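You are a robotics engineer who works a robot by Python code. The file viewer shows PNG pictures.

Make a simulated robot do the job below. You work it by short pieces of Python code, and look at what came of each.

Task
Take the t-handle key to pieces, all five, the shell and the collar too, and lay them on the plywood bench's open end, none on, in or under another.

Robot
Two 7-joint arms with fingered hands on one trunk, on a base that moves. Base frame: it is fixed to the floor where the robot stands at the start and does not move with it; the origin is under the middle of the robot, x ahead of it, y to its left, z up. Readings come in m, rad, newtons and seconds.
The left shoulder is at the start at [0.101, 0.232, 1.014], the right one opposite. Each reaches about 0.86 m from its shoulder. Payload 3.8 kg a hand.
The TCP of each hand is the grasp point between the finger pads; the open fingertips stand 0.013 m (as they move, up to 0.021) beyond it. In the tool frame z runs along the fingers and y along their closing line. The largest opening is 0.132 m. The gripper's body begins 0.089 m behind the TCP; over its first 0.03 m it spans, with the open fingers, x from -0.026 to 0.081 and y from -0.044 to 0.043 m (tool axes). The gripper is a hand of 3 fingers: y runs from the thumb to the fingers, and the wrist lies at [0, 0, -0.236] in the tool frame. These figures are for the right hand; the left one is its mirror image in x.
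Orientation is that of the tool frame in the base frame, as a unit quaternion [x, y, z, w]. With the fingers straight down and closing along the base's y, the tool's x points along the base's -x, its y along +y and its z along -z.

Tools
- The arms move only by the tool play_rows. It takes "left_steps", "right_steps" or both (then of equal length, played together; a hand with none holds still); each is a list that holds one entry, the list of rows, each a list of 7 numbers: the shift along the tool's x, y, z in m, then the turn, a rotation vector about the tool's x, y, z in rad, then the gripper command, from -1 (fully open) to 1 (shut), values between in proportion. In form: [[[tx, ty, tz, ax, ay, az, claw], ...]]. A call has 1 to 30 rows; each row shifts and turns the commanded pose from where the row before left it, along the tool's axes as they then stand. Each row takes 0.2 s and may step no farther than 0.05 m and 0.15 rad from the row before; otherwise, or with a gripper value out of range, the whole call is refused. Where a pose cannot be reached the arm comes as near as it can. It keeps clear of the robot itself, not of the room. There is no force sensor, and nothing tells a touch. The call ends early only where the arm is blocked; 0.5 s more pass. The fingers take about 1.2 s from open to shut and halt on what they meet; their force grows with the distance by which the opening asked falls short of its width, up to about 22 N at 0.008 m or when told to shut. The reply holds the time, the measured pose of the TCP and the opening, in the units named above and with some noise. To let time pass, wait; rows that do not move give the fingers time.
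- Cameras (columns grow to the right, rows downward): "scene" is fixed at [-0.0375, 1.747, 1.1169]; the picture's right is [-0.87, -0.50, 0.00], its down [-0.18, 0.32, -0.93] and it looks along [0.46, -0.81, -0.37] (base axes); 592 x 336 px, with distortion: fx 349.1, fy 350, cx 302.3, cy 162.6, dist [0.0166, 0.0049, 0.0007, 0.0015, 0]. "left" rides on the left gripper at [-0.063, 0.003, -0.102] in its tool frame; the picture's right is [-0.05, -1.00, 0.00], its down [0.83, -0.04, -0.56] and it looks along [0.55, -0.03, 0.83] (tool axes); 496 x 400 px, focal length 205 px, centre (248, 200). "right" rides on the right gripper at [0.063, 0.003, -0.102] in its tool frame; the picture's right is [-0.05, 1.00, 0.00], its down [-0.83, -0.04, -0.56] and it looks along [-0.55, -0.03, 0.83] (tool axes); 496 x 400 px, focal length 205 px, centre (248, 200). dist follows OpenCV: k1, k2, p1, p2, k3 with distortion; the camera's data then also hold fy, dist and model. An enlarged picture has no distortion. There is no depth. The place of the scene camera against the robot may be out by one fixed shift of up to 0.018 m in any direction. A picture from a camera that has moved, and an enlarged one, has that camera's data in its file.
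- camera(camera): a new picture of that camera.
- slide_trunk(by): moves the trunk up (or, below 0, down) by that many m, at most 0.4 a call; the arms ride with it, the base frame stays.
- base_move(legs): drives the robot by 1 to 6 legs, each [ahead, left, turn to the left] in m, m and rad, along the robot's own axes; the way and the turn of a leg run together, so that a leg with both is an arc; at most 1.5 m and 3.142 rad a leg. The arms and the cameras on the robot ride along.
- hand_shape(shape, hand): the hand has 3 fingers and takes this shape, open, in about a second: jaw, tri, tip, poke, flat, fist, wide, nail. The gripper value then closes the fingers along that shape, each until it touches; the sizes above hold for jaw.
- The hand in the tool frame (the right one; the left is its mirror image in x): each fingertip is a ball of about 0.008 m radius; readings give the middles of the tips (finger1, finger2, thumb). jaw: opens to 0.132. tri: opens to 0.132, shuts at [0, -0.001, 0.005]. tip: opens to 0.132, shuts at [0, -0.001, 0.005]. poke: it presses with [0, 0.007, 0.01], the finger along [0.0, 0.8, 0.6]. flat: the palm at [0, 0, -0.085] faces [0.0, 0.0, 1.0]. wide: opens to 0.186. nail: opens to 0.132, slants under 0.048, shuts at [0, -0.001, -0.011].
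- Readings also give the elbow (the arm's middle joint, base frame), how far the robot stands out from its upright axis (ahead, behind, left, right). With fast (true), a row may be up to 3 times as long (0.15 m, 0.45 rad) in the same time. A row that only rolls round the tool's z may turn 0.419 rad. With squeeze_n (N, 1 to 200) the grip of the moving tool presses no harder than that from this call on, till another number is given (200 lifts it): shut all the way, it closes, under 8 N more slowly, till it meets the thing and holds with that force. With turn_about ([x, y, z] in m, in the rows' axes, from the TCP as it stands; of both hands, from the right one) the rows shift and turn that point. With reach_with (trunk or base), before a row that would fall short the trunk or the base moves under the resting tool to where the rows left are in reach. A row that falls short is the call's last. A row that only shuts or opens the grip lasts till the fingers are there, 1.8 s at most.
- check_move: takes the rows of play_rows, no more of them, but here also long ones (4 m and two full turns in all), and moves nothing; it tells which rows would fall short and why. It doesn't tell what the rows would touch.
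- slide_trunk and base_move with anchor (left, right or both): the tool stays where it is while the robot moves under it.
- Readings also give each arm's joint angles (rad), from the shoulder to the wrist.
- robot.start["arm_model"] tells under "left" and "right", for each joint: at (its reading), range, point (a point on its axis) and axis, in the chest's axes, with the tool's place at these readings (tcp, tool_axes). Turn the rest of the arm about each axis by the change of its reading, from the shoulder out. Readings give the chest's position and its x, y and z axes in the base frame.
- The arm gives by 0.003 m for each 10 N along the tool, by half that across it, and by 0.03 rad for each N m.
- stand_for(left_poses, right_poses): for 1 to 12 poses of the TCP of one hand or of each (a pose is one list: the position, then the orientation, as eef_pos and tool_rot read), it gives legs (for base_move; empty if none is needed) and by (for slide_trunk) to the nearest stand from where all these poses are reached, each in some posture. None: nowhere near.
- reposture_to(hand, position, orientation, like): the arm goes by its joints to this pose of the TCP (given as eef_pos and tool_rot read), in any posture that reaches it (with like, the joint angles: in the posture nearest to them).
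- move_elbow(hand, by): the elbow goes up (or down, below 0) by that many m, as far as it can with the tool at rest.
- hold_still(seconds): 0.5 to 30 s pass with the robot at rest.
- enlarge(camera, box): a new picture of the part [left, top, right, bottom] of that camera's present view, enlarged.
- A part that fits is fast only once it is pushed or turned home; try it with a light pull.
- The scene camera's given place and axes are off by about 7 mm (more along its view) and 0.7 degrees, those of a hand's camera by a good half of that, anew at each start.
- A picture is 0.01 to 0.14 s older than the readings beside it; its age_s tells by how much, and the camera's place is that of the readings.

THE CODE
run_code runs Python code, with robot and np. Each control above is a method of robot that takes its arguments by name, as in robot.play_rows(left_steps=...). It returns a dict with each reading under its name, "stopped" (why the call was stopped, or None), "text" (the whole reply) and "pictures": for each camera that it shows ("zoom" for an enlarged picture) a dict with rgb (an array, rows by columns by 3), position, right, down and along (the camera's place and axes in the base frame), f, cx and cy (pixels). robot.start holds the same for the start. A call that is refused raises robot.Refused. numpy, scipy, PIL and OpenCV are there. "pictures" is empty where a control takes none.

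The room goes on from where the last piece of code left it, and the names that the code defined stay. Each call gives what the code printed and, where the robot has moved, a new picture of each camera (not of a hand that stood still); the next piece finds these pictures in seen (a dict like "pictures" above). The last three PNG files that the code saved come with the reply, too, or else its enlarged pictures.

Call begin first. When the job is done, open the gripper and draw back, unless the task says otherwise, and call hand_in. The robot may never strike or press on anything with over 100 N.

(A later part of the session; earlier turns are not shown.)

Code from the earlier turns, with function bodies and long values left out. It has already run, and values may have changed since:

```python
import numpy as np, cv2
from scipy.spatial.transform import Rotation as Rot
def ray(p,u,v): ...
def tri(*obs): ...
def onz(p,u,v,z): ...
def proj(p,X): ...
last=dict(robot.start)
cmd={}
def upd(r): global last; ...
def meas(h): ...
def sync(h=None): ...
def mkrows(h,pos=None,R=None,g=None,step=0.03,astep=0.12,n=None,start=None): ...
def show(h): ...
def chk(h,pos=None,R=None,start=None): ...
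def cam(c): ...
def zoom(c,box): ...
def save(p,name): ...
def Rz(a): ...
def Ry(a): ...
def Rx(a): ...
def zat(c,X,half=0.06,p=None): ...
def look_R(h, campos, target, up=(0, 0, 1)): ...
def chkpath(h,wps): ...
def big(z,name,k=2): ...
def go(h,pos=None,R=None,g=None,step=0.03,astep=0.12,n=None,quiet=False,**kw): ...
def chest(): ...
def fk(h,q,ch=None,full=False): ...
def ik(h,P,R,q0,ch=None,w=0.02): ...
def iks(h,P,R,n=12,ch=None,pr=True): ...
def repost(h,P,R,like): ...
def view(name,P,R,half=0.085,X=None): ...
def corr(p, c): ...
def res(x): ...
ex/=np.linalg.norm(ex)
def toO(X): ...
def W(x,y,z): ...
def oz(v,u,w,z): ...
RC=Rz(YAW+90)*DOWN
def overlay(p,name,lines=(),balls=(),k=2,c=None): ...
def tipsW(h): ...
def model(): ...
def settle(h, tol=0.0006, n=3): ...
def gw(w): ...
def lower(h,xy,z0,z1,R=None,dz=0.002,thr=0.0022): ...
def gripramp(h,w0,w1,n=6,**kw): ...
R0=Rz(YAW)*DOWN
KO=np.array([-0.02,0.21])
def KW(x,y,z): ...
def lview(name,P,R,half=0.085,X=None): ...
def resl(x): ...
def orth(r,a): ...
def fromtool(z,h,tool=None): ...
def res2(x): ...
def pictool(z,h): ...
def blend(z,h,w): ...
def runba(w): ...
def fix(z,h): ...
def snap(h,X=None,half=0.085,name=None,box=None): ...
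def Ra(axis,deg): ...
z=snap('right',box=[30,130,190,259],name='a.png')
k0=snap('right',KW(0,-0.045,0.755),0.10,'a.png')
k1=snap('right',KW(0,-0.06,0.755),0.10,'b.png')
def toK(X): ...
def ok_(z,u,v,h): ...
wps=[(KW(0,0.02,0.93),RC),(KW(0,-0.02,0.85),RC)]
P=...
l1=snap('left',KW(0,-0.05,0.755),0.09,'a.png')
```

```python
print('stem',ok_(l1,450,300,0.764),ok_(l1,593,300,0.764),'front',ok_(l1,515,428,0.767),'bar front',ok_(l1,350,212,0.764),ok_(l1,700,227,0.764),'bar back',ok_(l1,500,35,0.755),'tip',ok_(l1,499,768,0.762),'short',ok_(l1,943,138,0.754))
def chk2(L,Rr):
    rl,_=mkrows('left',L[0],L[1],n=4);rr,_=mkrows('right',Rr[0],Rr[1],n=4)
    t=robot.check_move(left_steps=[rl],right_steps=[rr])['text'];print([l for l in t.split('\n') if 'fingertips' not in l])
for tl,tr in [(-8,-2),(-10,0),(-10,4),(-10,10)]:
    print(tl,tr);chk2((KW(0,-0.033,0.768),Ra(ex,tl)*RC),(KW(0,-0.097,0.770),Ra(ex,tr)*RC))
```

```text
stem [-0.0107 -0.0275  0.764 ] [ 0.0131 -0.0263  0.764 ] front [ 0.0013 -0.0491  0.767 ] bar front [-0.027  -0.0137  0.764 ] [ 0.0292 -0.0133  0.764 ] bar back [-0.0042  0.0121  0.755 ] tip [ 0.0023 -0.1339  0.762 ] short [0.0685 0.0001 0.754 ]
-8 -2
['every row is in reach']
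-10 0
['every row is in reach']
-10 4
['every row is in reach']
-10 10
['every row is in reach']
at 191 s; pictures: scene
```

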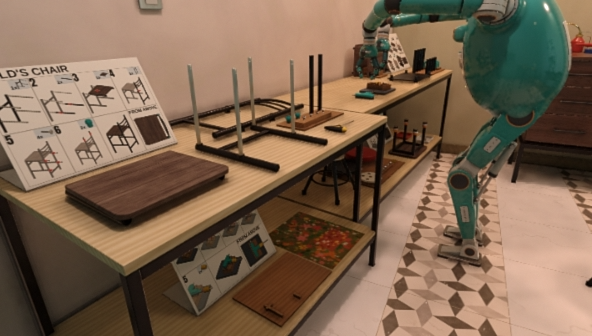

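```python
RLc=Ra(ex,-10)*RC;RRp=Ra(ex,1.5)*RC
go('left',KW(0.001,-0.026,0.80),RLc,step=0.015,g=gw(0.042))
go('left',KW(0.001,-0.0328,0.780),step=0.008)
go('left',KW(0.001,-0.0328,0.7685),step=0.005)
print(toK(meas('left')[0]),last['left_fingertips'])
go('right',KW(0.001,-0.13,0.81),Ra(ex,10)*RC,step=0.015)
r=go('right',KW(0.001,-0.097,0.785),RRp,step=0.008)
print(toK(meas('right')[0]),last['right_fingertips']);show('left')
snap('left',box=[168,110,328,239],name='a.png')
snap('right',box=[168,110,328,239],name='b.png')
```

```text
left t 194.2 pos [0.5632 0.0301 0.8003] err mm [ 0.6 -1.3  0.3] rot err [ 0.003 -0.004  0.001] w 0.0423
left t 195.3 pos [0.5604 0.0244 0.7786] err mm [-1.5 -0.2 -1.4] rot err [-0.001  0.003  0.001] w 0.0423
left t 196.3 pos [0.5609 0.0256 0.7674] err mm [-1.   1.  -1.1] rot err [-0.001  0.003  0.001] w 0.0423
[-0.0001 -0.0319  0.7674] [[-0.012, 0.0294, 0.0054], [0.0122, 0.0289, 0.0045], [0.0003, -0.0298, 0.0041]]
right t 197.7 pos [ 0.5544 -0.0733  0.8096] err mm [ 1.5 -1.1 -0.4] rot err [ 0.001 -0.006  0.   ] w 0.0
right t 199.4 pos [ 0.5548 -0.0398  0.7849] err mm [-1.1 -0.5 -0.1] rot err [ 0.002 -0.005  0.001] w 0.0
[-0.0001 -0.0976  0.7849] [[0.0119, 0.0026, 0.0039], [-0.0119, 0.0025, 0.0036], [-0.0001, -0.0031, 0.0027]]
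left t 199.4 pos [0.5609 0.0254 0.7674] err mm [-1.   0.8 -1.1] rot err [-0.001  0.003  0.001] w 0.0423
at 200 s; pictures: scene, right, left, a.png, b.png
```

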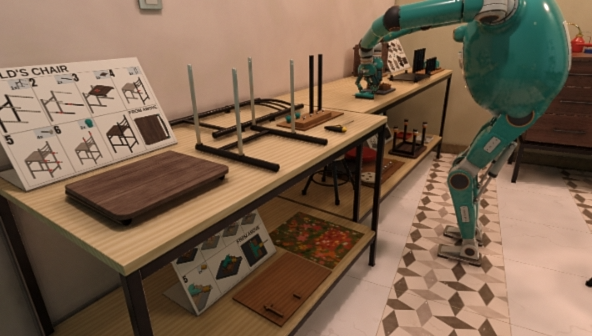

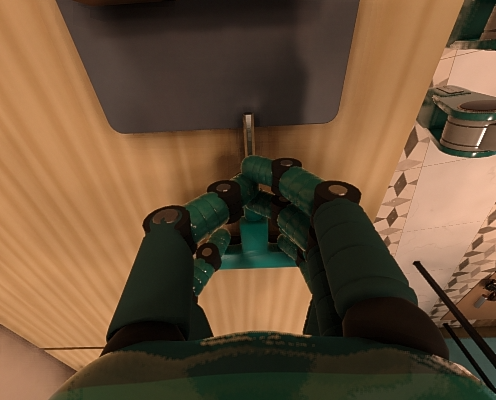

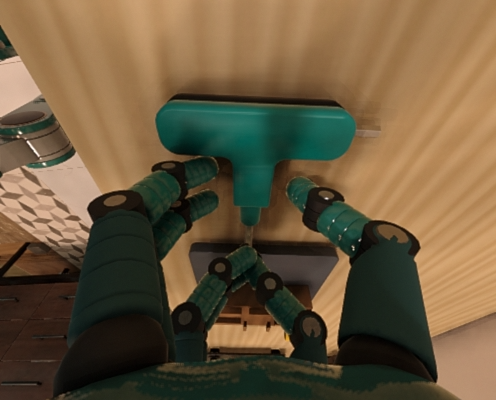

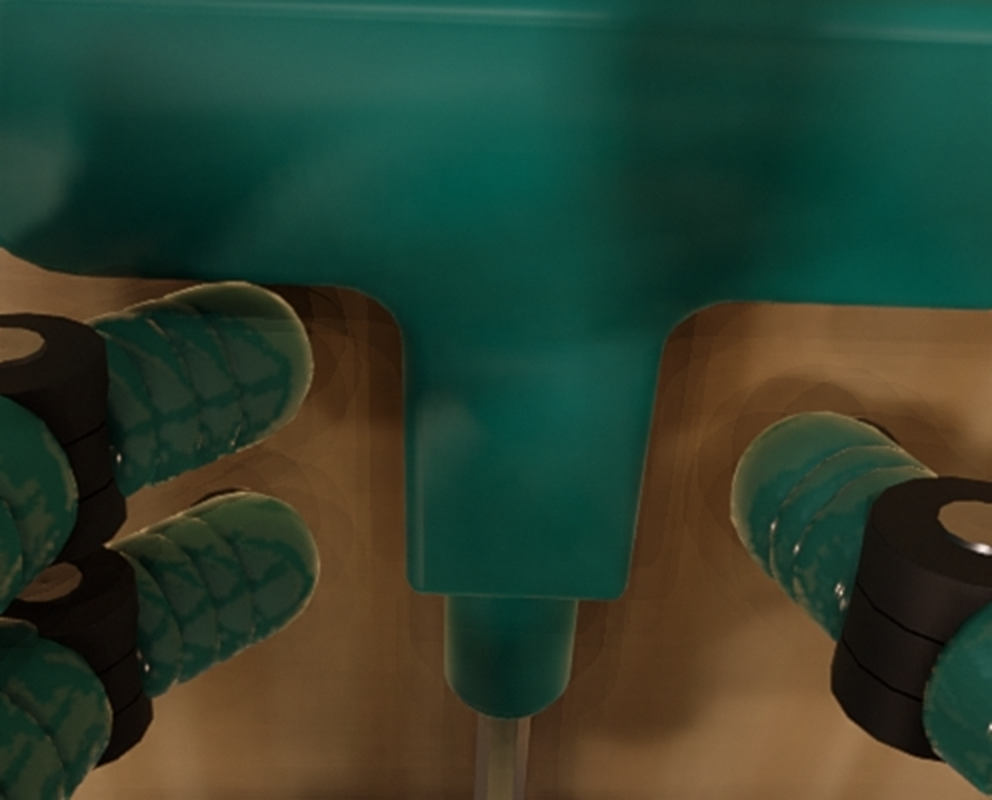

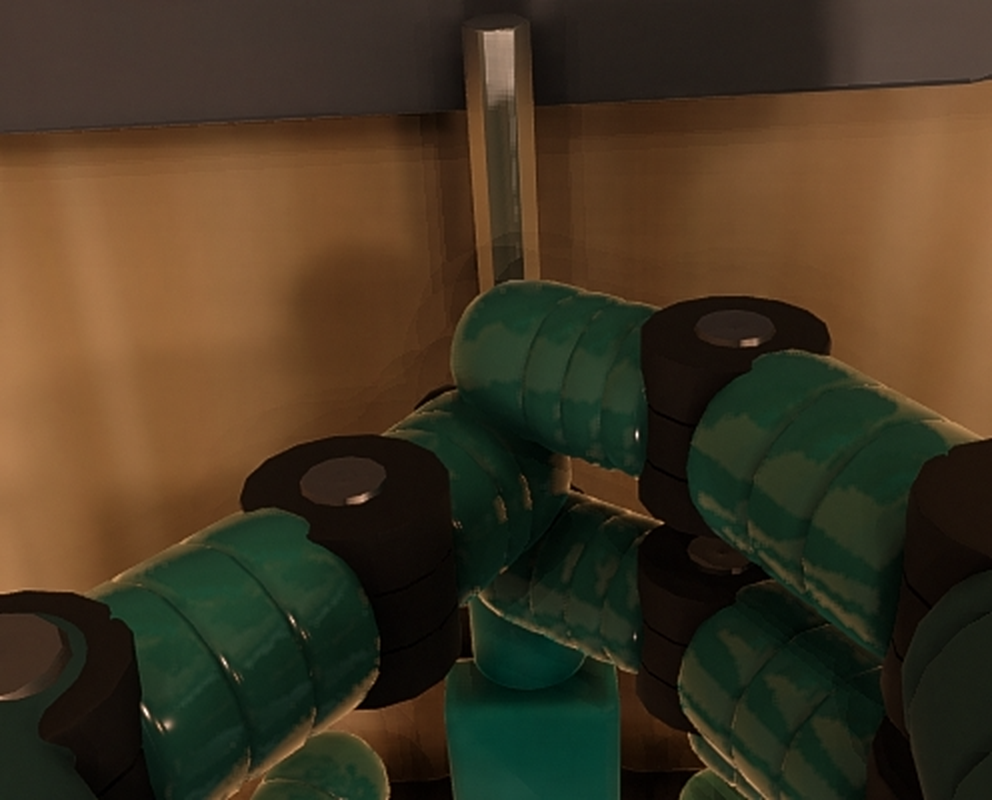

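```python
P=KW(0.001,-0.097,0)
go('right',g=1.0,squeeze_n=200)
zc=lower('right',P[:2],0.778,0.760,thr=0.005)
print(last['right_fingertips'],toK(meas('right')[0]))
snap('left',box=[188,190,308,287],name='a.png')
snap('right',box=[168,110,328,239],name='b.png')
```

```text
right t 202.7 pos [ 0.5548 -0.04    0.7848] err mm [-1.1 -0.7 -0.2] rot err [ 0.003 -0.003  0.001] w 0.0
0.7780 [ 0.5561 -0.0407  0.7786] dz 0.6 0.0
0.7760 [ 0.5577 -0.0422  0.7747] dz -1.3 0.0
0.7740 [ 0.556  -0.042   0.7737] dz -0.3 0.0
0.7720 [ 0.556  -0.0397  0.772 ] dz 0.0 0.0
0.7700 [ 0.5555 -0.0405  0.7712] dz 1.2 0.0
0.7680 [ 0.5554 -0.0405  0.771 ] dz 3.0 0.0
0.7660 [ 0.5584 -0.04    0.7707] dz 4.7 0.0
0.7640 [ 0.5577 -0.0406  0.7699] dz 5.9 0.0
[[0.0119, -0.0008, 0.0023], [-0.0116, -0.0006, 0.0039], [-0.0006, -0.001, 0.002]] [ 0.0029 -0.0981  0.7699]
at 208 s; pictures: scene, right, a.png, b.png
```

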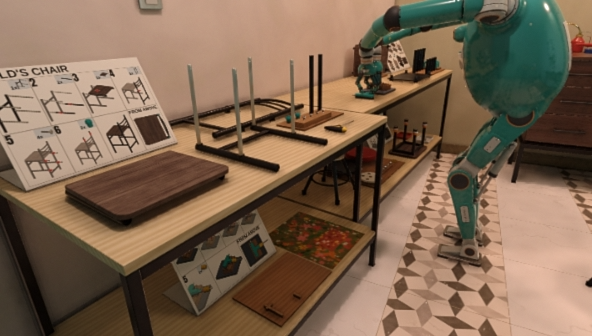

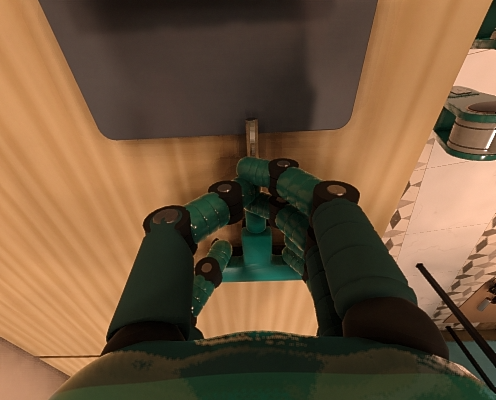

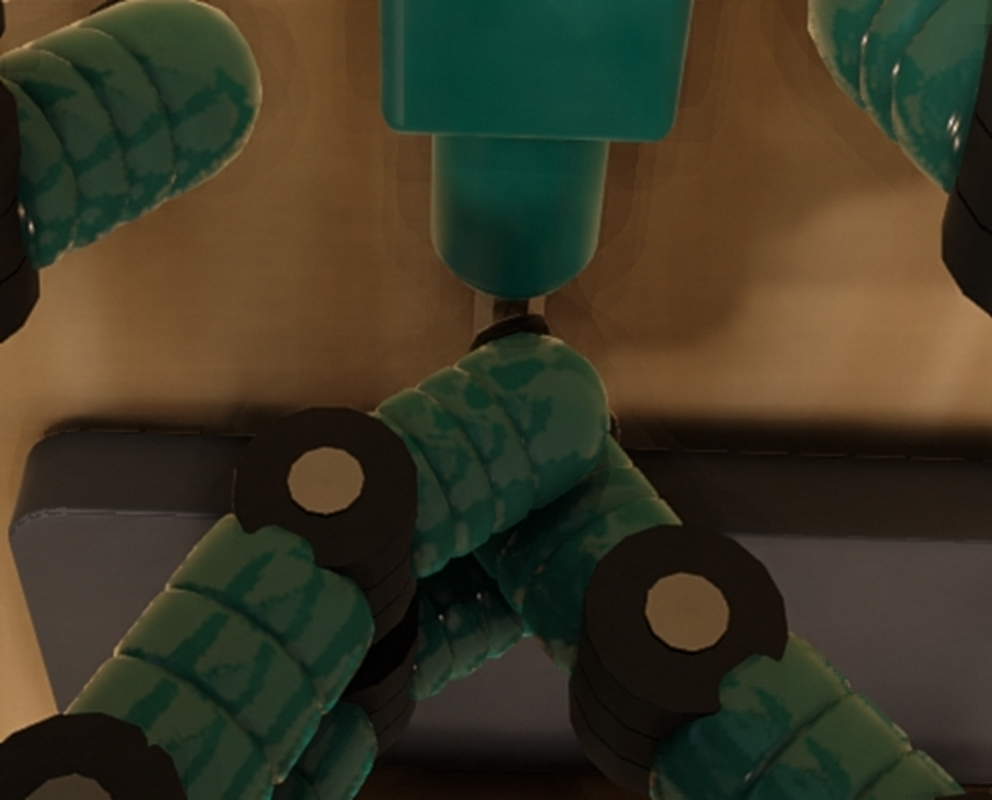

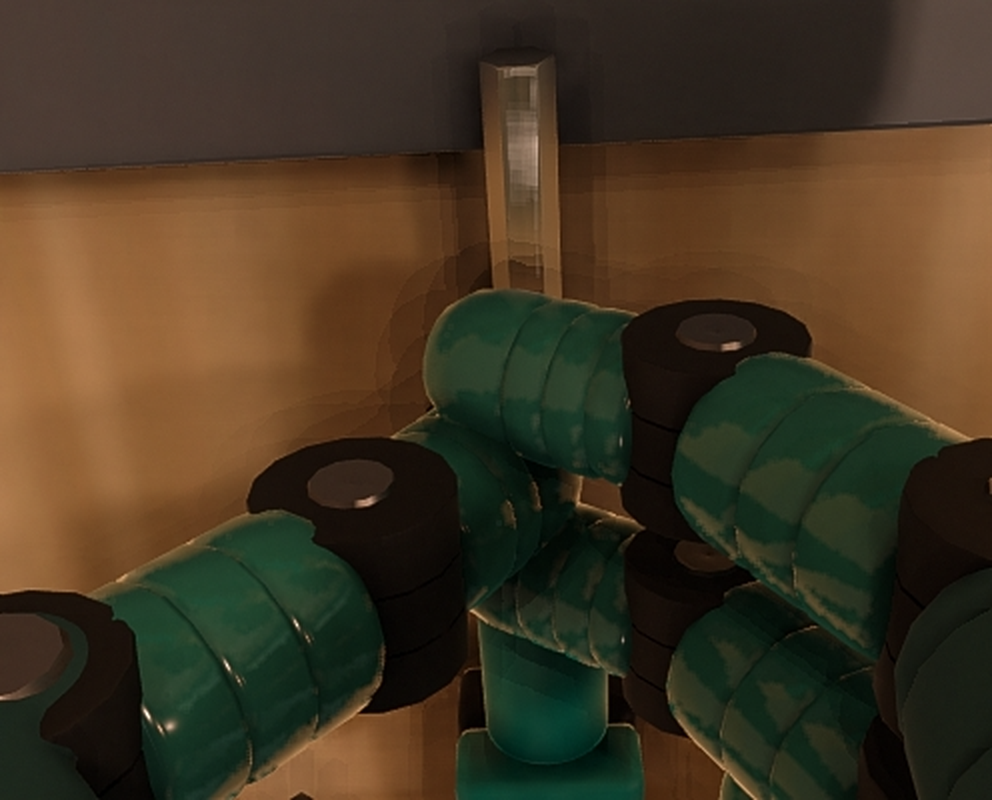

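```python
go('left',KW(0.001,-0.0335,0.7693))
r=go('left',g=1.0,squeeze_n=15);print(last['left_fingertips'],toK(meas('left')[0]));show('right')
ims=[zoom('right',[188,200,328,313])['rgb']];lim=[zoom('left',[148,80,388,273])['rgb']]
for z in (0.772,0.775):
    go('left',KW(0.001,-0.0335,z),n=2);show('right');print(last['left_fingertips'],last['right_fingertips'])
    ims.append(zoom('right',[188,200,328,313])['rgb']);lim.append(zoom('left',[148,80,388,273])['rgb'])
save(np.vstack([np.hstack(ims),np.hstack([cv2.resize(i,ims[0].shape[1::-1]) for i in lim])]),'a.png')
```

```text
left t 208.2 pos [0.5619 0.0228 0.7694] err mm [ 0.  -1.1  0.1] rot err [-0.003  0.002  0.001] w 0.0423
left t 210.7 pos [0.5621 0.0234 0.77  ] err mm [ 0.2 -0.5  0.7] rot err [-0.001  0.003 -0.002] w 0.0215
[[-0.0124, 0.0164, 0.0045], [0.0122, 0.0174, 0.0051], [-0.0007, -0.019, 0.003]] [ 0.0013 -0.034   0.77  ]
right t 210.7 pos [ 0.558  -0.0406  0.7699] err mm [ 2.1 -1.3  5.9] rot err [ 0.003 -0.009  0.003] w 0.0
left t 211.4 pos [0.561 0.023 0.771] err mm [-0.9 -0.9 -1. ] rot err [-0.001  0.003 -0.002] w 0.0216
right t 211.4 pos [ 0.558  -0.0405  0.77  ] err mm [ 2.1 -1.2  6. ] rot err [ 0.003 -0.009  0.003] w 0.0
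[[-0.0124, 0.0164, 0.0045], [0.0122, 0.0174, 0.0051], [-0.0007, -0.019, 0.003]] [[0.0119, -0.0008, 0.0023], [-0.0116, -0.0006, 0.0039], [-0.0002, -0.0025, 0.0013]]
left t 212.2 pos [0.5622 0.0231 0.7736] err mm [ 0.3 -0.8 -1.4] rot err [-0.001  0.003 -0.002] w 0.0214
right t 212.2 pos [ 0.5584 -0.0401  0.7704] err mm [ 2.5 -0.8  6.4] rot err [ 0.004 -0.01   0.003] w 0.0
[[-0.0124, 0.0164, 0.0045], [0.0122, 0.0174, 0.0051], [-0.0007, -0.019, 0.003]] [[0.0119, -0.0008, 0.0023], [-0.0116, -0.0006, 0.0039], [-0.0002, -0.0025, 0.0013]]
at 212 s; pictures: scene, left, a.png
```

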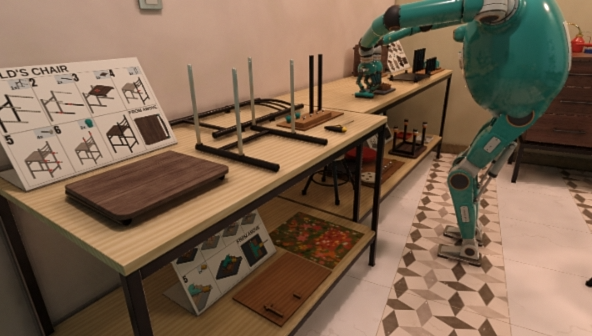

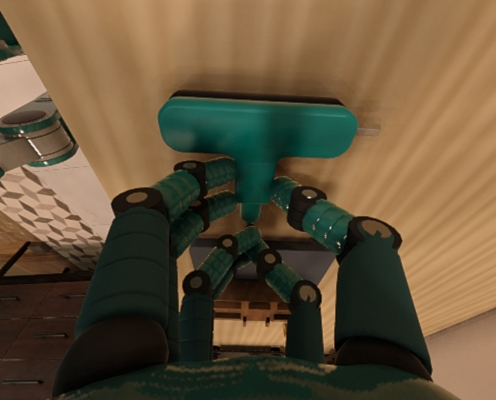

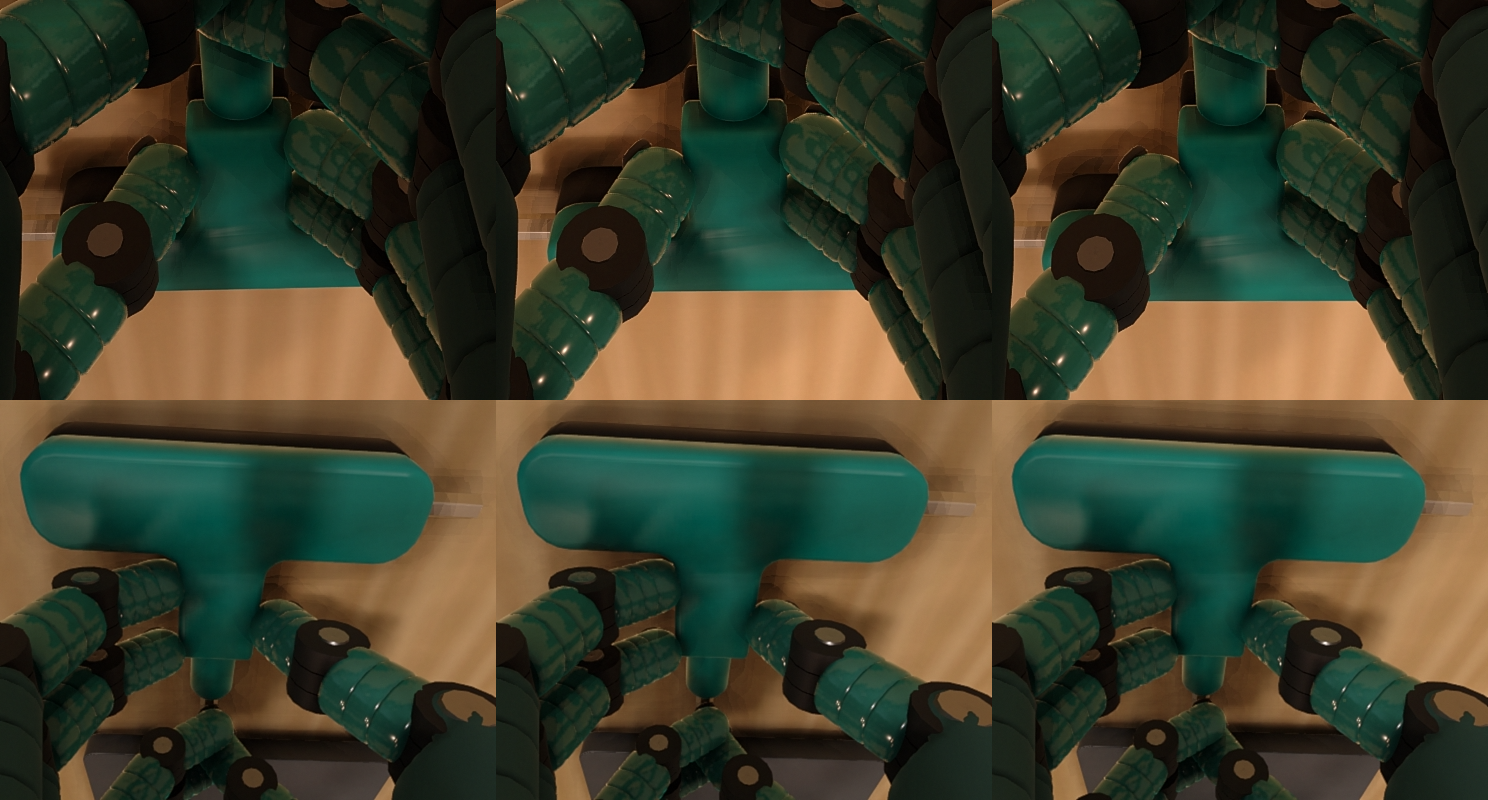

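```python
def two():
    a=zoom('right',[188,200,328,313])['rgb'];b=zoom('left',[148,80,388,273])['rgb']
    return np.vstack([a,cv2.resize(b,a.shape[1::-1])])
go('left',g=1.0,squeeze_n=22)
go('right',KW(0.0005,-0.097,0.761),n=2);show('left');print(last['right_fingertips'])
ims=[two()]
for z in (0.778,0.781):
    go('left',KW(0.001,-0.0335,z),n=2);show('right');print(last['left_fingertips'],last['right_fingertips'])
    ims.append(two())
save(np.hstack(ims),'a.png')
zz=zoom('scene',[325,62,423,118]);big(zz,'b.png')
```

```text
left t 212.8 pos [0.5624 0.0231 0.7739] err mm [ 0.5 -0.8 -1.1] rot err [-0.001  0.003 -0.002] w 0.0207
right t 213.7 pos [ 0.5574 -0.0406  0.7694] err mm [ 2.  -1.3  8.4] rot err [ 0.004 -0.013  0.001] w 0.0
left t 213.7 pos [0.5622 0.0237 0.7762] err mm [ 0.3 -0.2  1.2] rot err [ 0.     0.002 -0.001] w 0.0166
[[0.0119, -0.0008, 0.0023], [-0.0114, -0.0007, 0.003], [0.0003, -0.0024, 0.002]]
left t 214.3 pos [0.562  0.024  0.7767] err mm [ 0.1  0.1 -1.3] rot err [ 0.     0.005 -0.001] w 0.0157
right t 214.3 pos [ 0.5574 -0.0405  0.7694] err mm [ 2.  -1.2  8.4] rot err [ 0.004 -0.01   0.001] w 0.0
[[-0.0119, 0.0112, 0.0033], [0.0119, 0.0109, 0.0038], [0.0001, -0.014, 0.0026]] [[0.0119, -0.0008, 0.0023], [-0.0117, -0.0001, 0.0032], [0.0003, -0.0024, 0.002]]
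left t 215.9 pos [0.5615 0.0237 0.7816] err mm [-0.4 -0.2  0.6] rot err [0.    0.002 0.001] w 0.0
right t 215.9 pos [ 0.5572 -0.0406  0.7693] err mm [ 1.8 -1.3  8.3] rot err [ 0.004 -0.01   0.001] w 0.0
[[-0.0119, 0.0044, 0.0044], [0.0125, 0.0033, 0.0043], [0.0002, -0.005, 0.0031]] [[0.0119, -0.0008, 0.0023], [-0.0121, -0.0001, 0.0036], [0.0003, -0.0024, 0.002]]
at 216 s; pictures: scene, left, a.png, b.png
```

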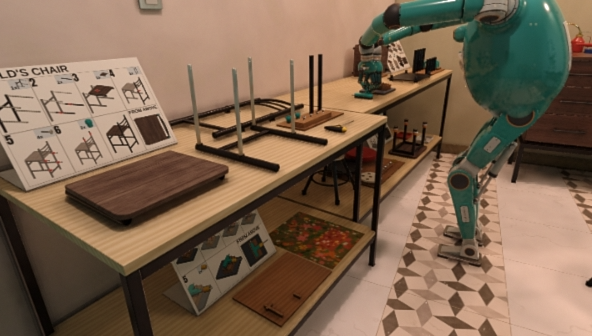

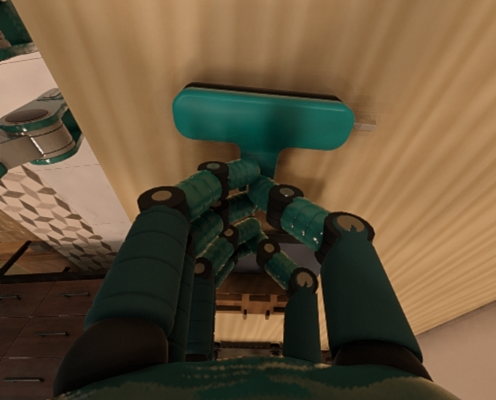

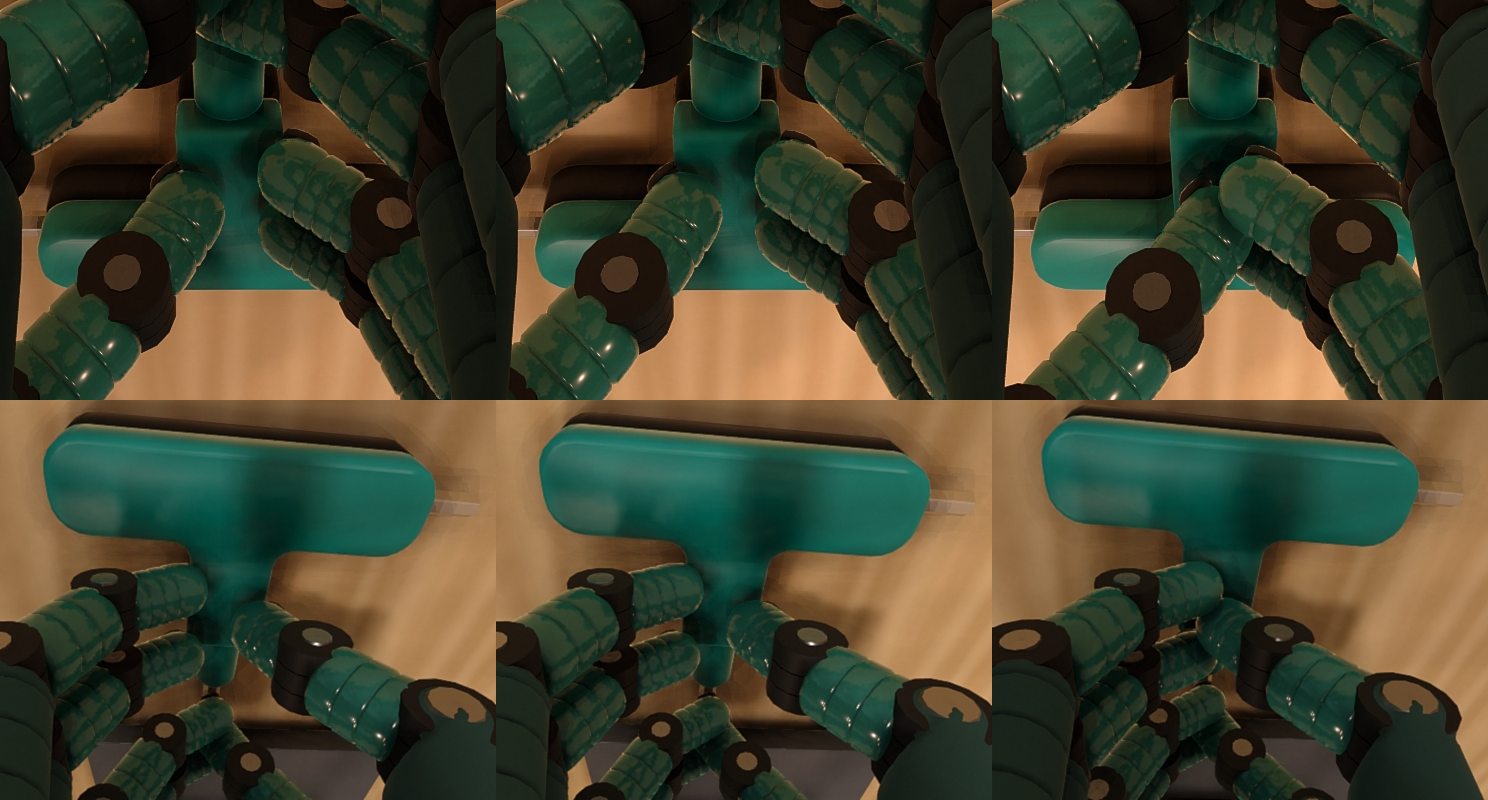

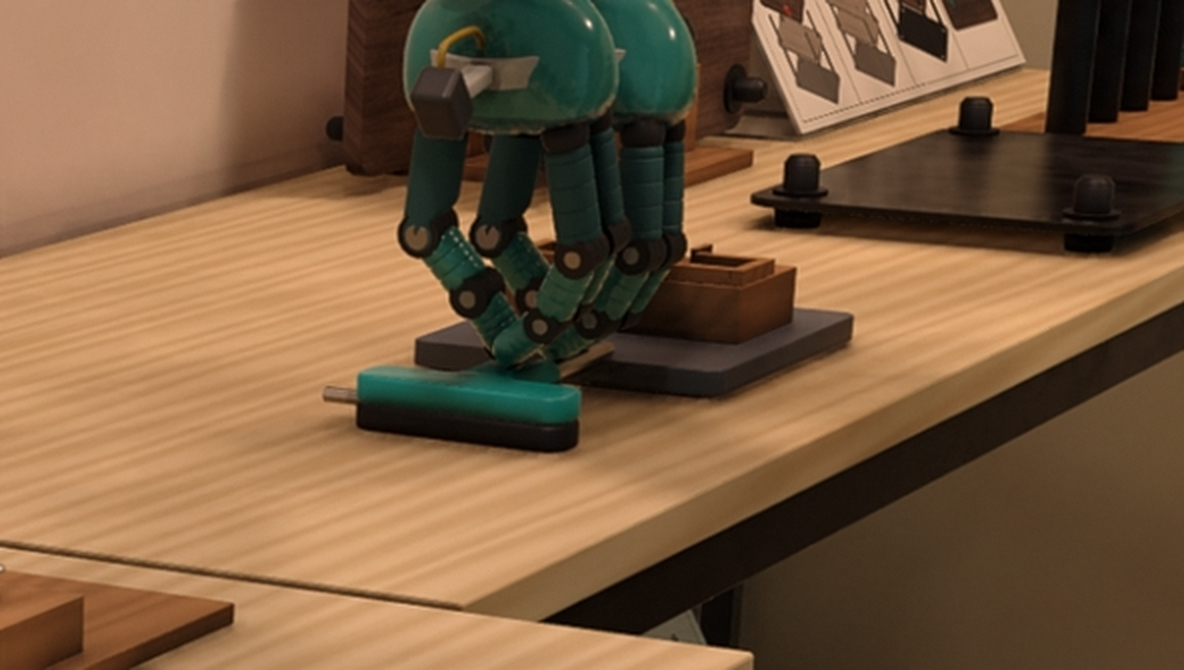

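```python
go('left',KW(0.001,-0.0335,0.784),g=gw(0.042),n=4)
RLc=Ra(ex,-8.5)*RC
go('left',KW(0.0,-0.0335,0.772),RLc,step=0.006)
go('left',KW(0.0,-0.0335,0.7645),step=0.004)
ims=[two()]
r=go('left',g=1.0,squeeze_n=22);print(last['left_fingertips'],toK(meas('left')[0]));show('right')
ims.append(two())
save(np.hstack(ims),'a.png')
```

```text
left t 217.9 pos [0.5615 0.0239 0.784 ] err mm [-0.4 -0.   0. ] rot err [0.    0.002 0.001] w 0.0419
left t 219.3 pos [0.5599 0.0243 0.7717] err mm [-1.   0.3 -0.3] rot err [-0.003  0.003  0.002] w 0.0419
left t 220.0 pos [0.5616 0.024  0.7642] err mm [ 0.7 -0.  -0.3] rot err [-0.003  0.003  0.002] w 0.0419
left t 221.9 pos [0.5616 0.024  0.764 ] err mm [ 0.7 -0.  -0.5] rot err [-0.003  0.003  0.002] w 0.0207
[[-0.0125, 0.0143, 0.005], [0.0125, 0.0149, 0.0046], [0.0003, -0.0211, 0.0042]] [ 0.0007 -0.0334  0.764 ]
right t 221.9 pos [ 0.5571 -0.0406  0.7693] err mm [ 1.7 -1.3  8.3] rot err [ 0.003 -0.012  0.001] w 0.0
at 222 s; pictures: scene, left, a.png
```

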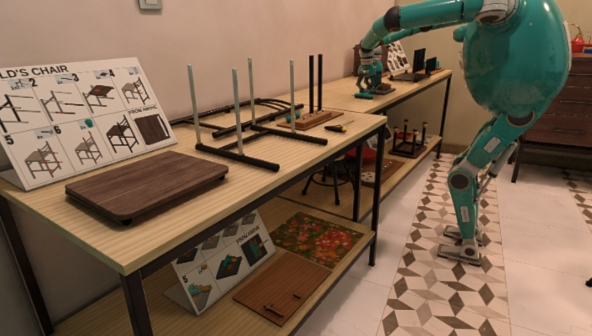

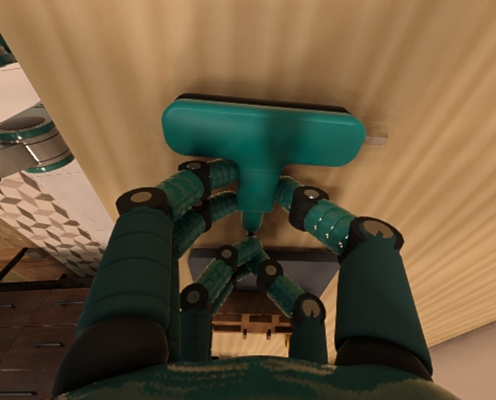

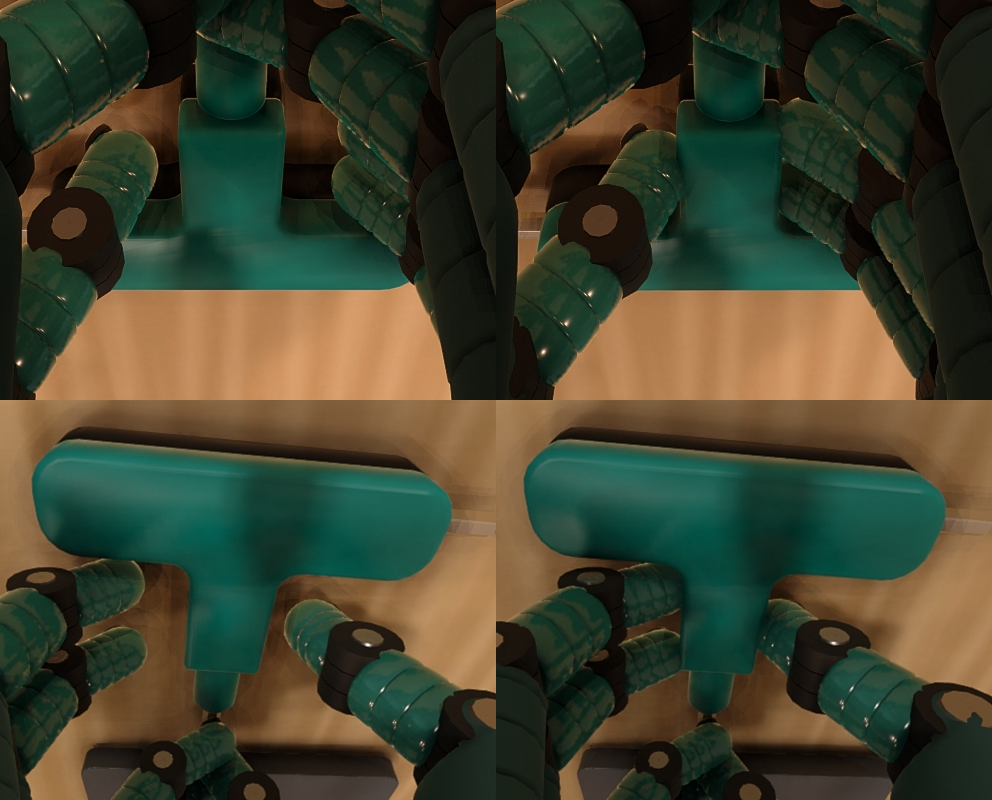

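```python
ims=[]
for z in (0.7675,0.7705,0.7735):
    go('left',KW(0.001,-0.0335,z),n=2);show('right');print(last['left_fingertips'],last['right_fingertips'])
    ims.append(two())
    if last['left_gripper_width']<0.018: break
save(np.hstack(ims),'a.png')
zz=zoom('scene',[325,62,423,118]);big(zz,'b.png')
```

```text
left t 222.5 pos [0.5618 0.0237 0.7645] err mm [-0.1 -0.2 -3. ] rot err [-0.003  0.006  0.003] w 0.0207
right t 222.5 pos [ 0.5572 -0.0406  0.7693] err mm [ 1.8 -1.3  8.3] rot err [ 0.003 -0.012  0.001] w 0.0
[[-0.0125, 0.0143, 0.005], [0.0125, 0.0149, 0.0046], [0.0003, -0.0211, 0.0042]] [[0.0119, -0.0008, 0.0023], [-0.0121, -0.0015, 0.0027], [0.0003, -0.0024, 0.002]]
left t 223.2 pos [0.5624 0.0235 0.7683] err mm [ 0.5 -0.4 -2.2] rot err [-0.002  0.005  0.004] w 0.0206
right t 223.2 pos [ 0.5576 -0.0402  0.7697] err mm [ 2.2 -0.9  8.7] rot err [ 0.004 -0.01   0.003] w 0.0
[[-0.0125, 0.0143, 0.005], [0.0125, 0.0149, 0.0046], [0.0003, -0.0211, 0.0042]] [[0.0119, -0.0008, 0.0023], [-0.0121, -0.0015, 0.0027], [0.0003, -0.0024, 0.002]]
left t 224.8 pos [0.5611 0.0233 0.7715] err mm [-0.8 -0.6 -2. ] rot err [-0.004  0.005  0.001] w 0.0206
right t 224.8 pos [ 0.5589 -0.0397  0.7687] err mm [ 3.5 -0.4  7.7] rot err [ 0.003 -0.012  0.001] w 0.0
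[[-0.0125, 0.0143, 0.005], [0.0125, 0.0149, 0.0046], [0.0001, -0.0194, 0.0038]] [[0.0119, -0.0008, 0.0023], [-0.0121, -0.0015, 0.0027], [0.0003, -0.0024, 0.002]]
at 225 s; pictures: scene, left, a.png, b.png
```

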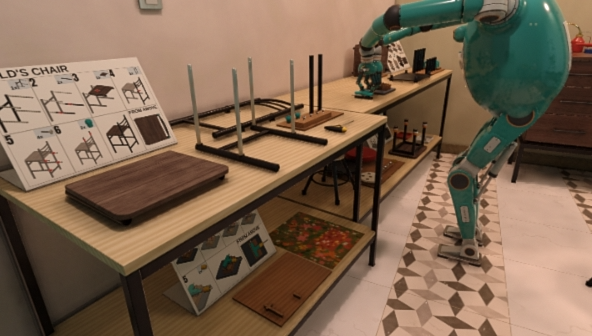

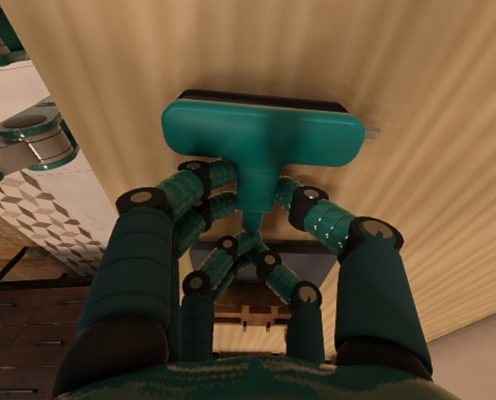

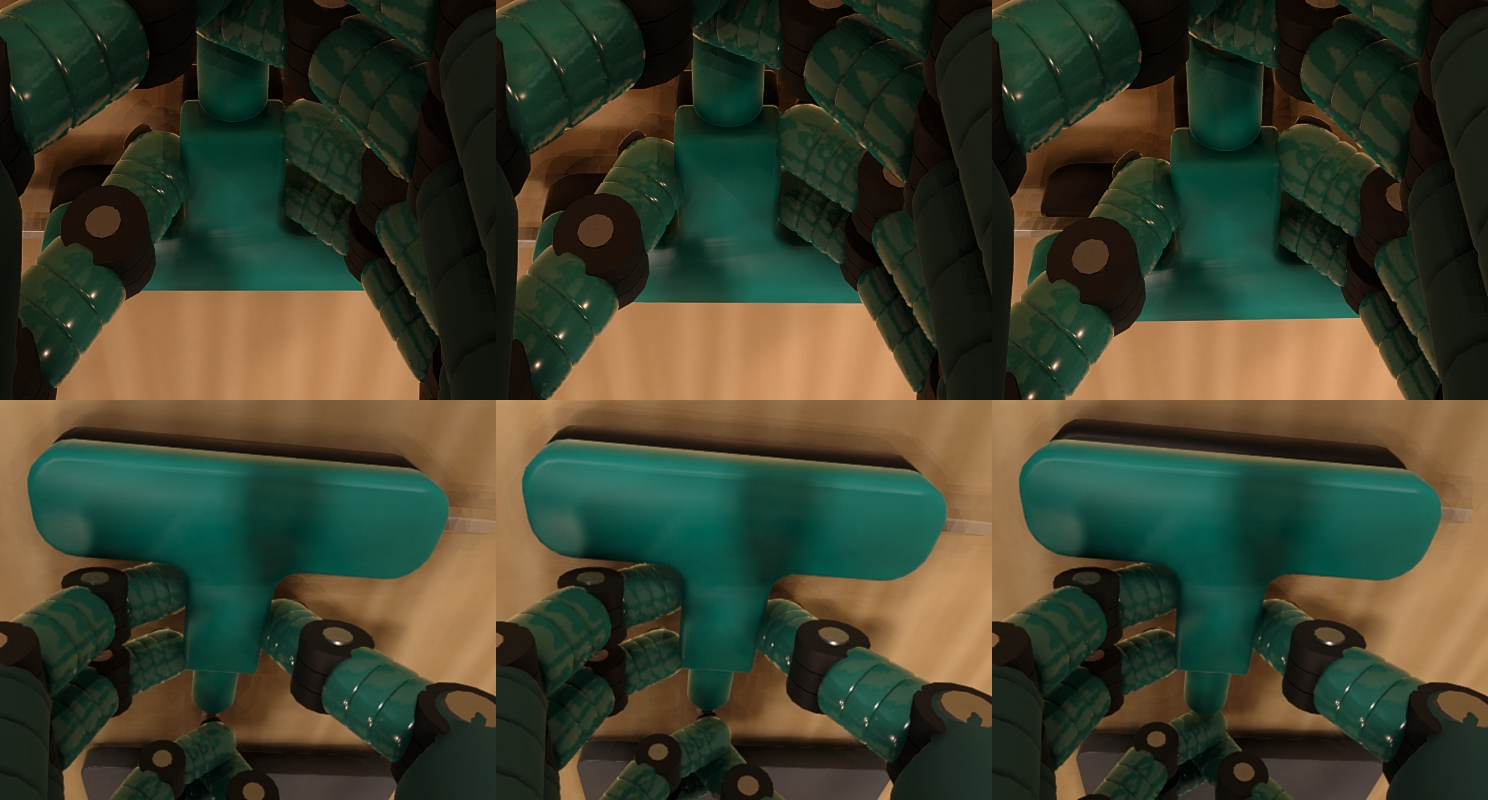

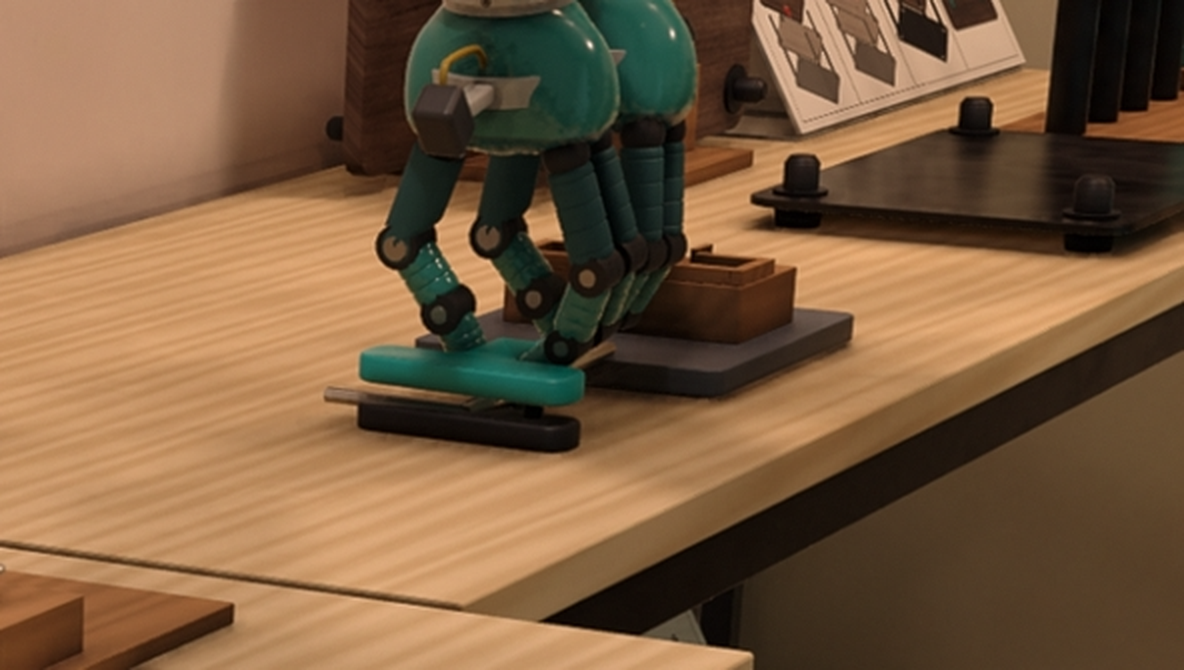

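```python
go('left',KW(0.001,-0.032,0.780),n=3)
go('left',KW(0.001,-0.005,0.805),step=0.008)
go('right',KW(0.001,-0.097,0.773),step=0.003)
go('right',KW(0.001,-0.105,0.80),step=0.008)
go('right',KW(0.0,-0.13,0.85),RC,step=0.02,g=gw(0.06))
upd(robot.hold_still(seconds=0.5))
print(last['left_fingertips'])
snap('right',KW(0,-0.04,0.76),0.10,'a.png')
zz=zoom('scene',[325,62,423,118]);big(zz,'b.png')
```

```text
left t 225.8 pos [0.5624 0.0246 0.7783] err mm [ 0.4 -0.8 -1.7] rot err [-0.005  0.002  0.002] w 0.0206
left t 227.1 pos [0.5651 0.0514 0.8042] err mm [ 0.6 -0.9 -0.8] rot err [-0.006  0.001  0.002] w 0.0209
right t 229.3 pos [ 0.5573 -0.0405  0.7711] err mm [ 1.4 -1.2 -1.9] rot err [ 0.003 -0.003  0.003] w 0.0
right t 230.5 pos [ 0.5556 -0.0485  0.7983] err mm [ 0.4 -1.2 -1.7] rot err [ 0.003 -0.003  0.003] w 0.0
right t 231.7 pos [ 0.5518 -0.0744  0.8499] err mm [-0.1 -2.3 -0.1] rot err [-0.    -0.003  0.004] w 0.0588
[[-0.0125, 0.0143, 0.005], [0.0118, 0.0148, 0.0033], [0.0001, -0.021, 0.0034]]
at 232 s; pictures: scene, right, left, a.png, b.png
```

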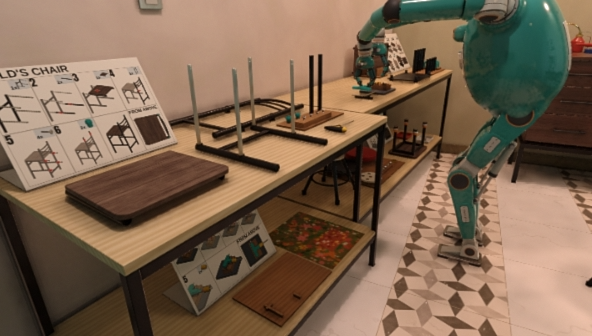

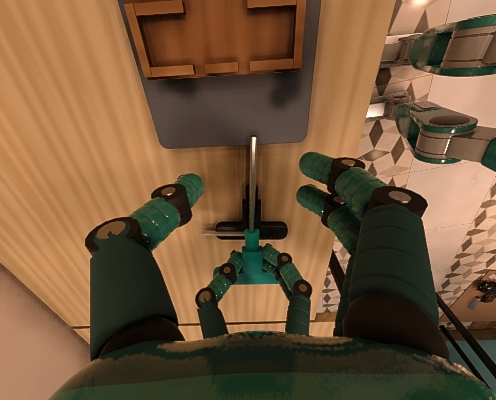

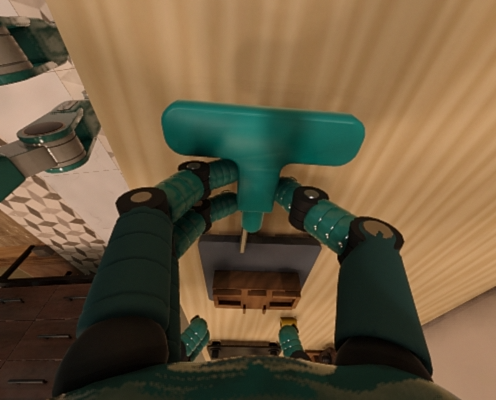

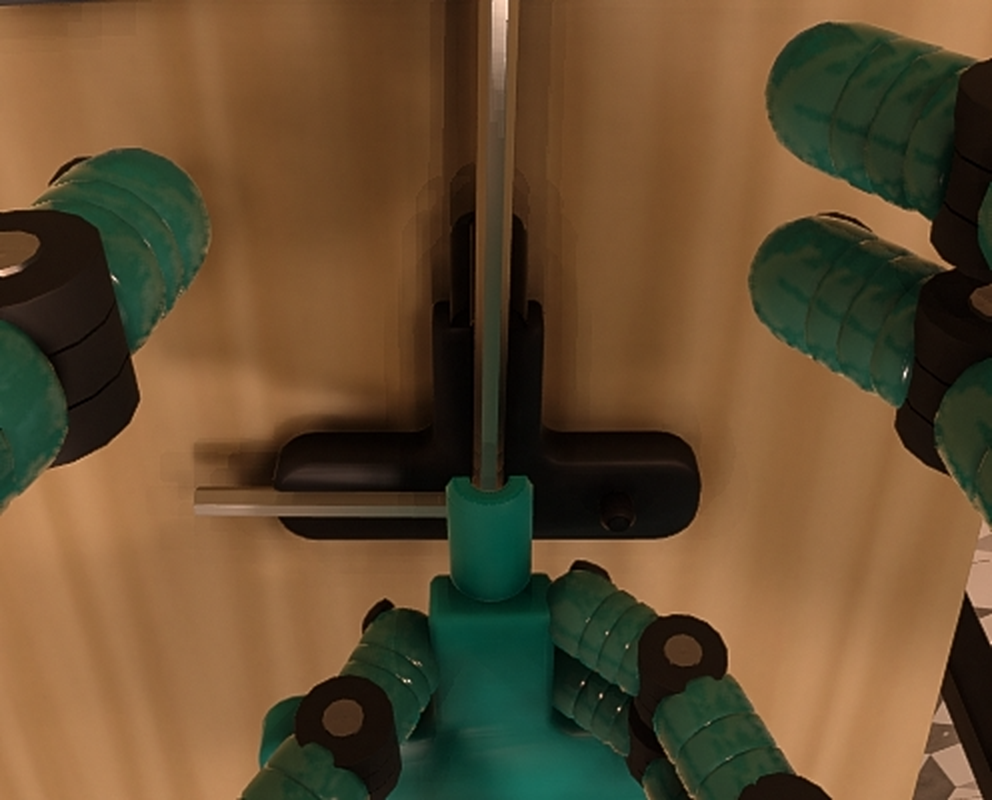

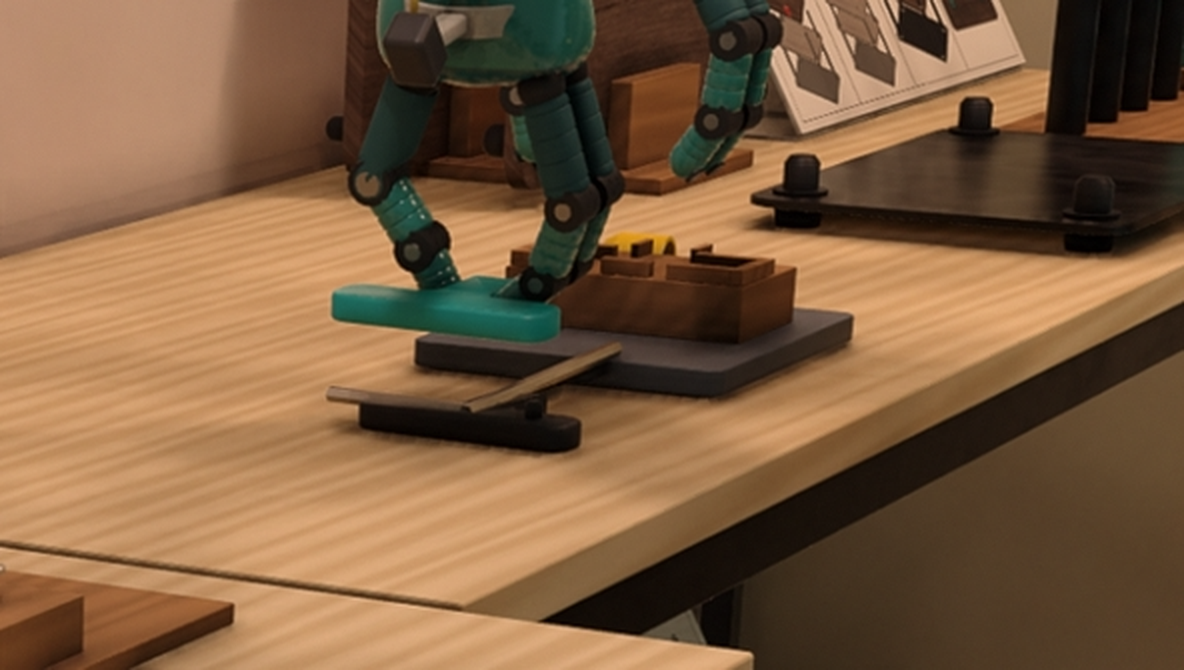

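```python
def chest_at(t):
    a=np.radians(np.interp(t,[0,0.14],[32.5,17.2]));p=np.array([np.interp(t,[0,0.14],[0.055,0.0157]),0,1.0016+t*1.024])
    return p,Rot.from_rotvec([0,a,0]).as_matrix()
# hand orientation that holds the cover level
Rlev=Ra(ex,-6.5)*RC
for t in (0.08,0.04):
  for dy in (0,45,80):
    print(t,dy);iks('left',W(0.115,0.175,0.752),Rz(dy)*Rlev,n=1,ch=chest_at(t))
  print('right');iks('right',KW(0,-0.13,0.85),RC,n=1,ch=chest_at(t));iks('right',W(-0.02,-0.19,0.755),RC,n=1,ch=chest_at(t))
```

```text
0.08 0
0.08 45
0.08 80
right
   [ 2.05  0.8  -1.58  1.47 -1.37  1.36  1.17] margin 0.65 elbow [ 0.39 -0.32  1.14]
   [ 1.61  1.34 -1.44  1.62 -1.54  1.23  0.74] margin 0.78 elbow [ 0.28 -0.49  1.09]
0.04 0
0.04 45
0.04 80
   [ 2.02  0.23 -1.46  0.34 -1.48  1.34  1.85] margin 0.31 elbow [0.4  0.14 1.02]
right
   [ 2.19  0.86 -1.56  1.52 -1.33  1.43  1.2 ] margin 0.58 elbow [ 0.39 -0.32  1.12]
   [ 1.75  1.44 -1.42  1.71 -1.5   1.3   0.76] margin 0.71 elbow [ 0.28 -0.49  1.07]
at 232 s; pictures: none, as the robot has not moved
```

```python
for t in (0.0,):
  for dy in (0,60,88):
    print(t,dy);iks('left',W(0.11,0.185,0.752),Rz(dy)*Rlev,n=1,ch=chest_at(t))
  print('left now');iks('left',cmd['left'][0],cmd['left'][1],n=1,ch=chest_at(t))
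  print('right');iks('right',KW(0,-0.13,0.85),RC,n=1,ch=chest_at(t));iks('right',W(-0.02,-0.19,0.755),RC,n=1,ch=chest_at(t));iks('right',W(0.14,0.0,0.755),RC,n=1,ch=chest_at(t))
go('right',KW(0,-0.2,0.87),RC)
go('left',KW(0.001,-0.005,0.82))
r=upd(robot.slide_trunk(by=-0.14,anchor='both'));print(r['text'])
```

```text
0.0 0
   [ 2.14  0.34 -1.45  0.38 -1.34  1.47  0.4 ] margin 0.35 elbow [0.42 0.16 1.  ]
0.0 60
   [ 2.14  0.47 -1.49  0.73 -1.43  1.36  1.66] margin 0.64 elbow [0.43 0.21 1.01]
0.0 88
   [ 2.16  0.45 -1.53  0.73 -1.46  1.37  2.18] margin 0.64 elbow [0.42 0.2  1.01]
left now
   [ 2.17  0.91 -1.45  1.53 -1.33  1.38  0.99] margin 0.63 elbow [0.41 0.34 1.05]
right
   [ 2.32  0.91 -1.52  1.56 -1.3   1.51  1.22] margin 0.49 elbow [ 0.4  -0.33  1.1 ]
   [ 1.88  1.53 -1.39  1.77 -1.46  1.38  0.77] margin 0.63 elbow [ 0.28 -0.5   1.04]
   [ 2.11  0.67 -1.55  0.67 -1.36  1.47  0.54] margin 0.54 elbow [ 0.42 -0.27  1.02]
right t 233.7 pos [ 0.5465 -0.1433  0.87  ] err mm [ 1.1 -1.5  0. ] rot err [-0.001 -0.001  0.004] w 0.0597
left t 235.0 pos [0.5651 0.0519 0.8198] err mm [ 0.6 -0.4 -0.2] rot err [-0.003  0.003  0.002] w 0.0201
time: 237.8
left_eef_pos: [0.565, 0.052, 0.8202]
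left_tool_rot: [-0.672, 0.737, -0.052, -0.053]
left_gripper_width: 0.0204
left_shape: jaw
left_fingertips: [[-0.0125, 0.0143, 0.005], [0.0122, 0.013, 0.0042], [0.0001, -0.021, 0.0034]]
left_joint angles: [2.25, 0.915, -1.527, 1.525, -1.267, 1.344, 0.977]
left_elbow: [0.4015, 0.3371, 1.0762]
right_eef_pos: [0.5475, -0.1441, 0.8704]
right_tool_rot: [-0.675, 0.738, -0.001, 0.0]
right_gripper_width: 0.0597
right_shape: jaw
right_fingertips: [[0.0113, 0.0378, 0.0049], [-0.0123, 0.0376, 0.0065], [0.0003, -0.0394, 0.0037]]
right_joint angles: [2.157, 1.086, -1.262, 1.658, -1.386, 1.681, 1.166]
right_elbow: [0.3795, -0.3927, 1.0712]
trunk travel left (down, up): [-0.3, 0.182]
robot x, y, heading: [0.0043, -0.0028, -0.004]
stands out: [0.63, 0.289, 0.406, 0.454]
chest position: [0.0551, 0.0001, 1.0035]
chest axes: [[0.8438, 0.0, -0.5367], [0.0, 1.0, 0.0], [0.5367, 0.0, 0.8438]]
at 238 s; pictures: scene, right, left
```

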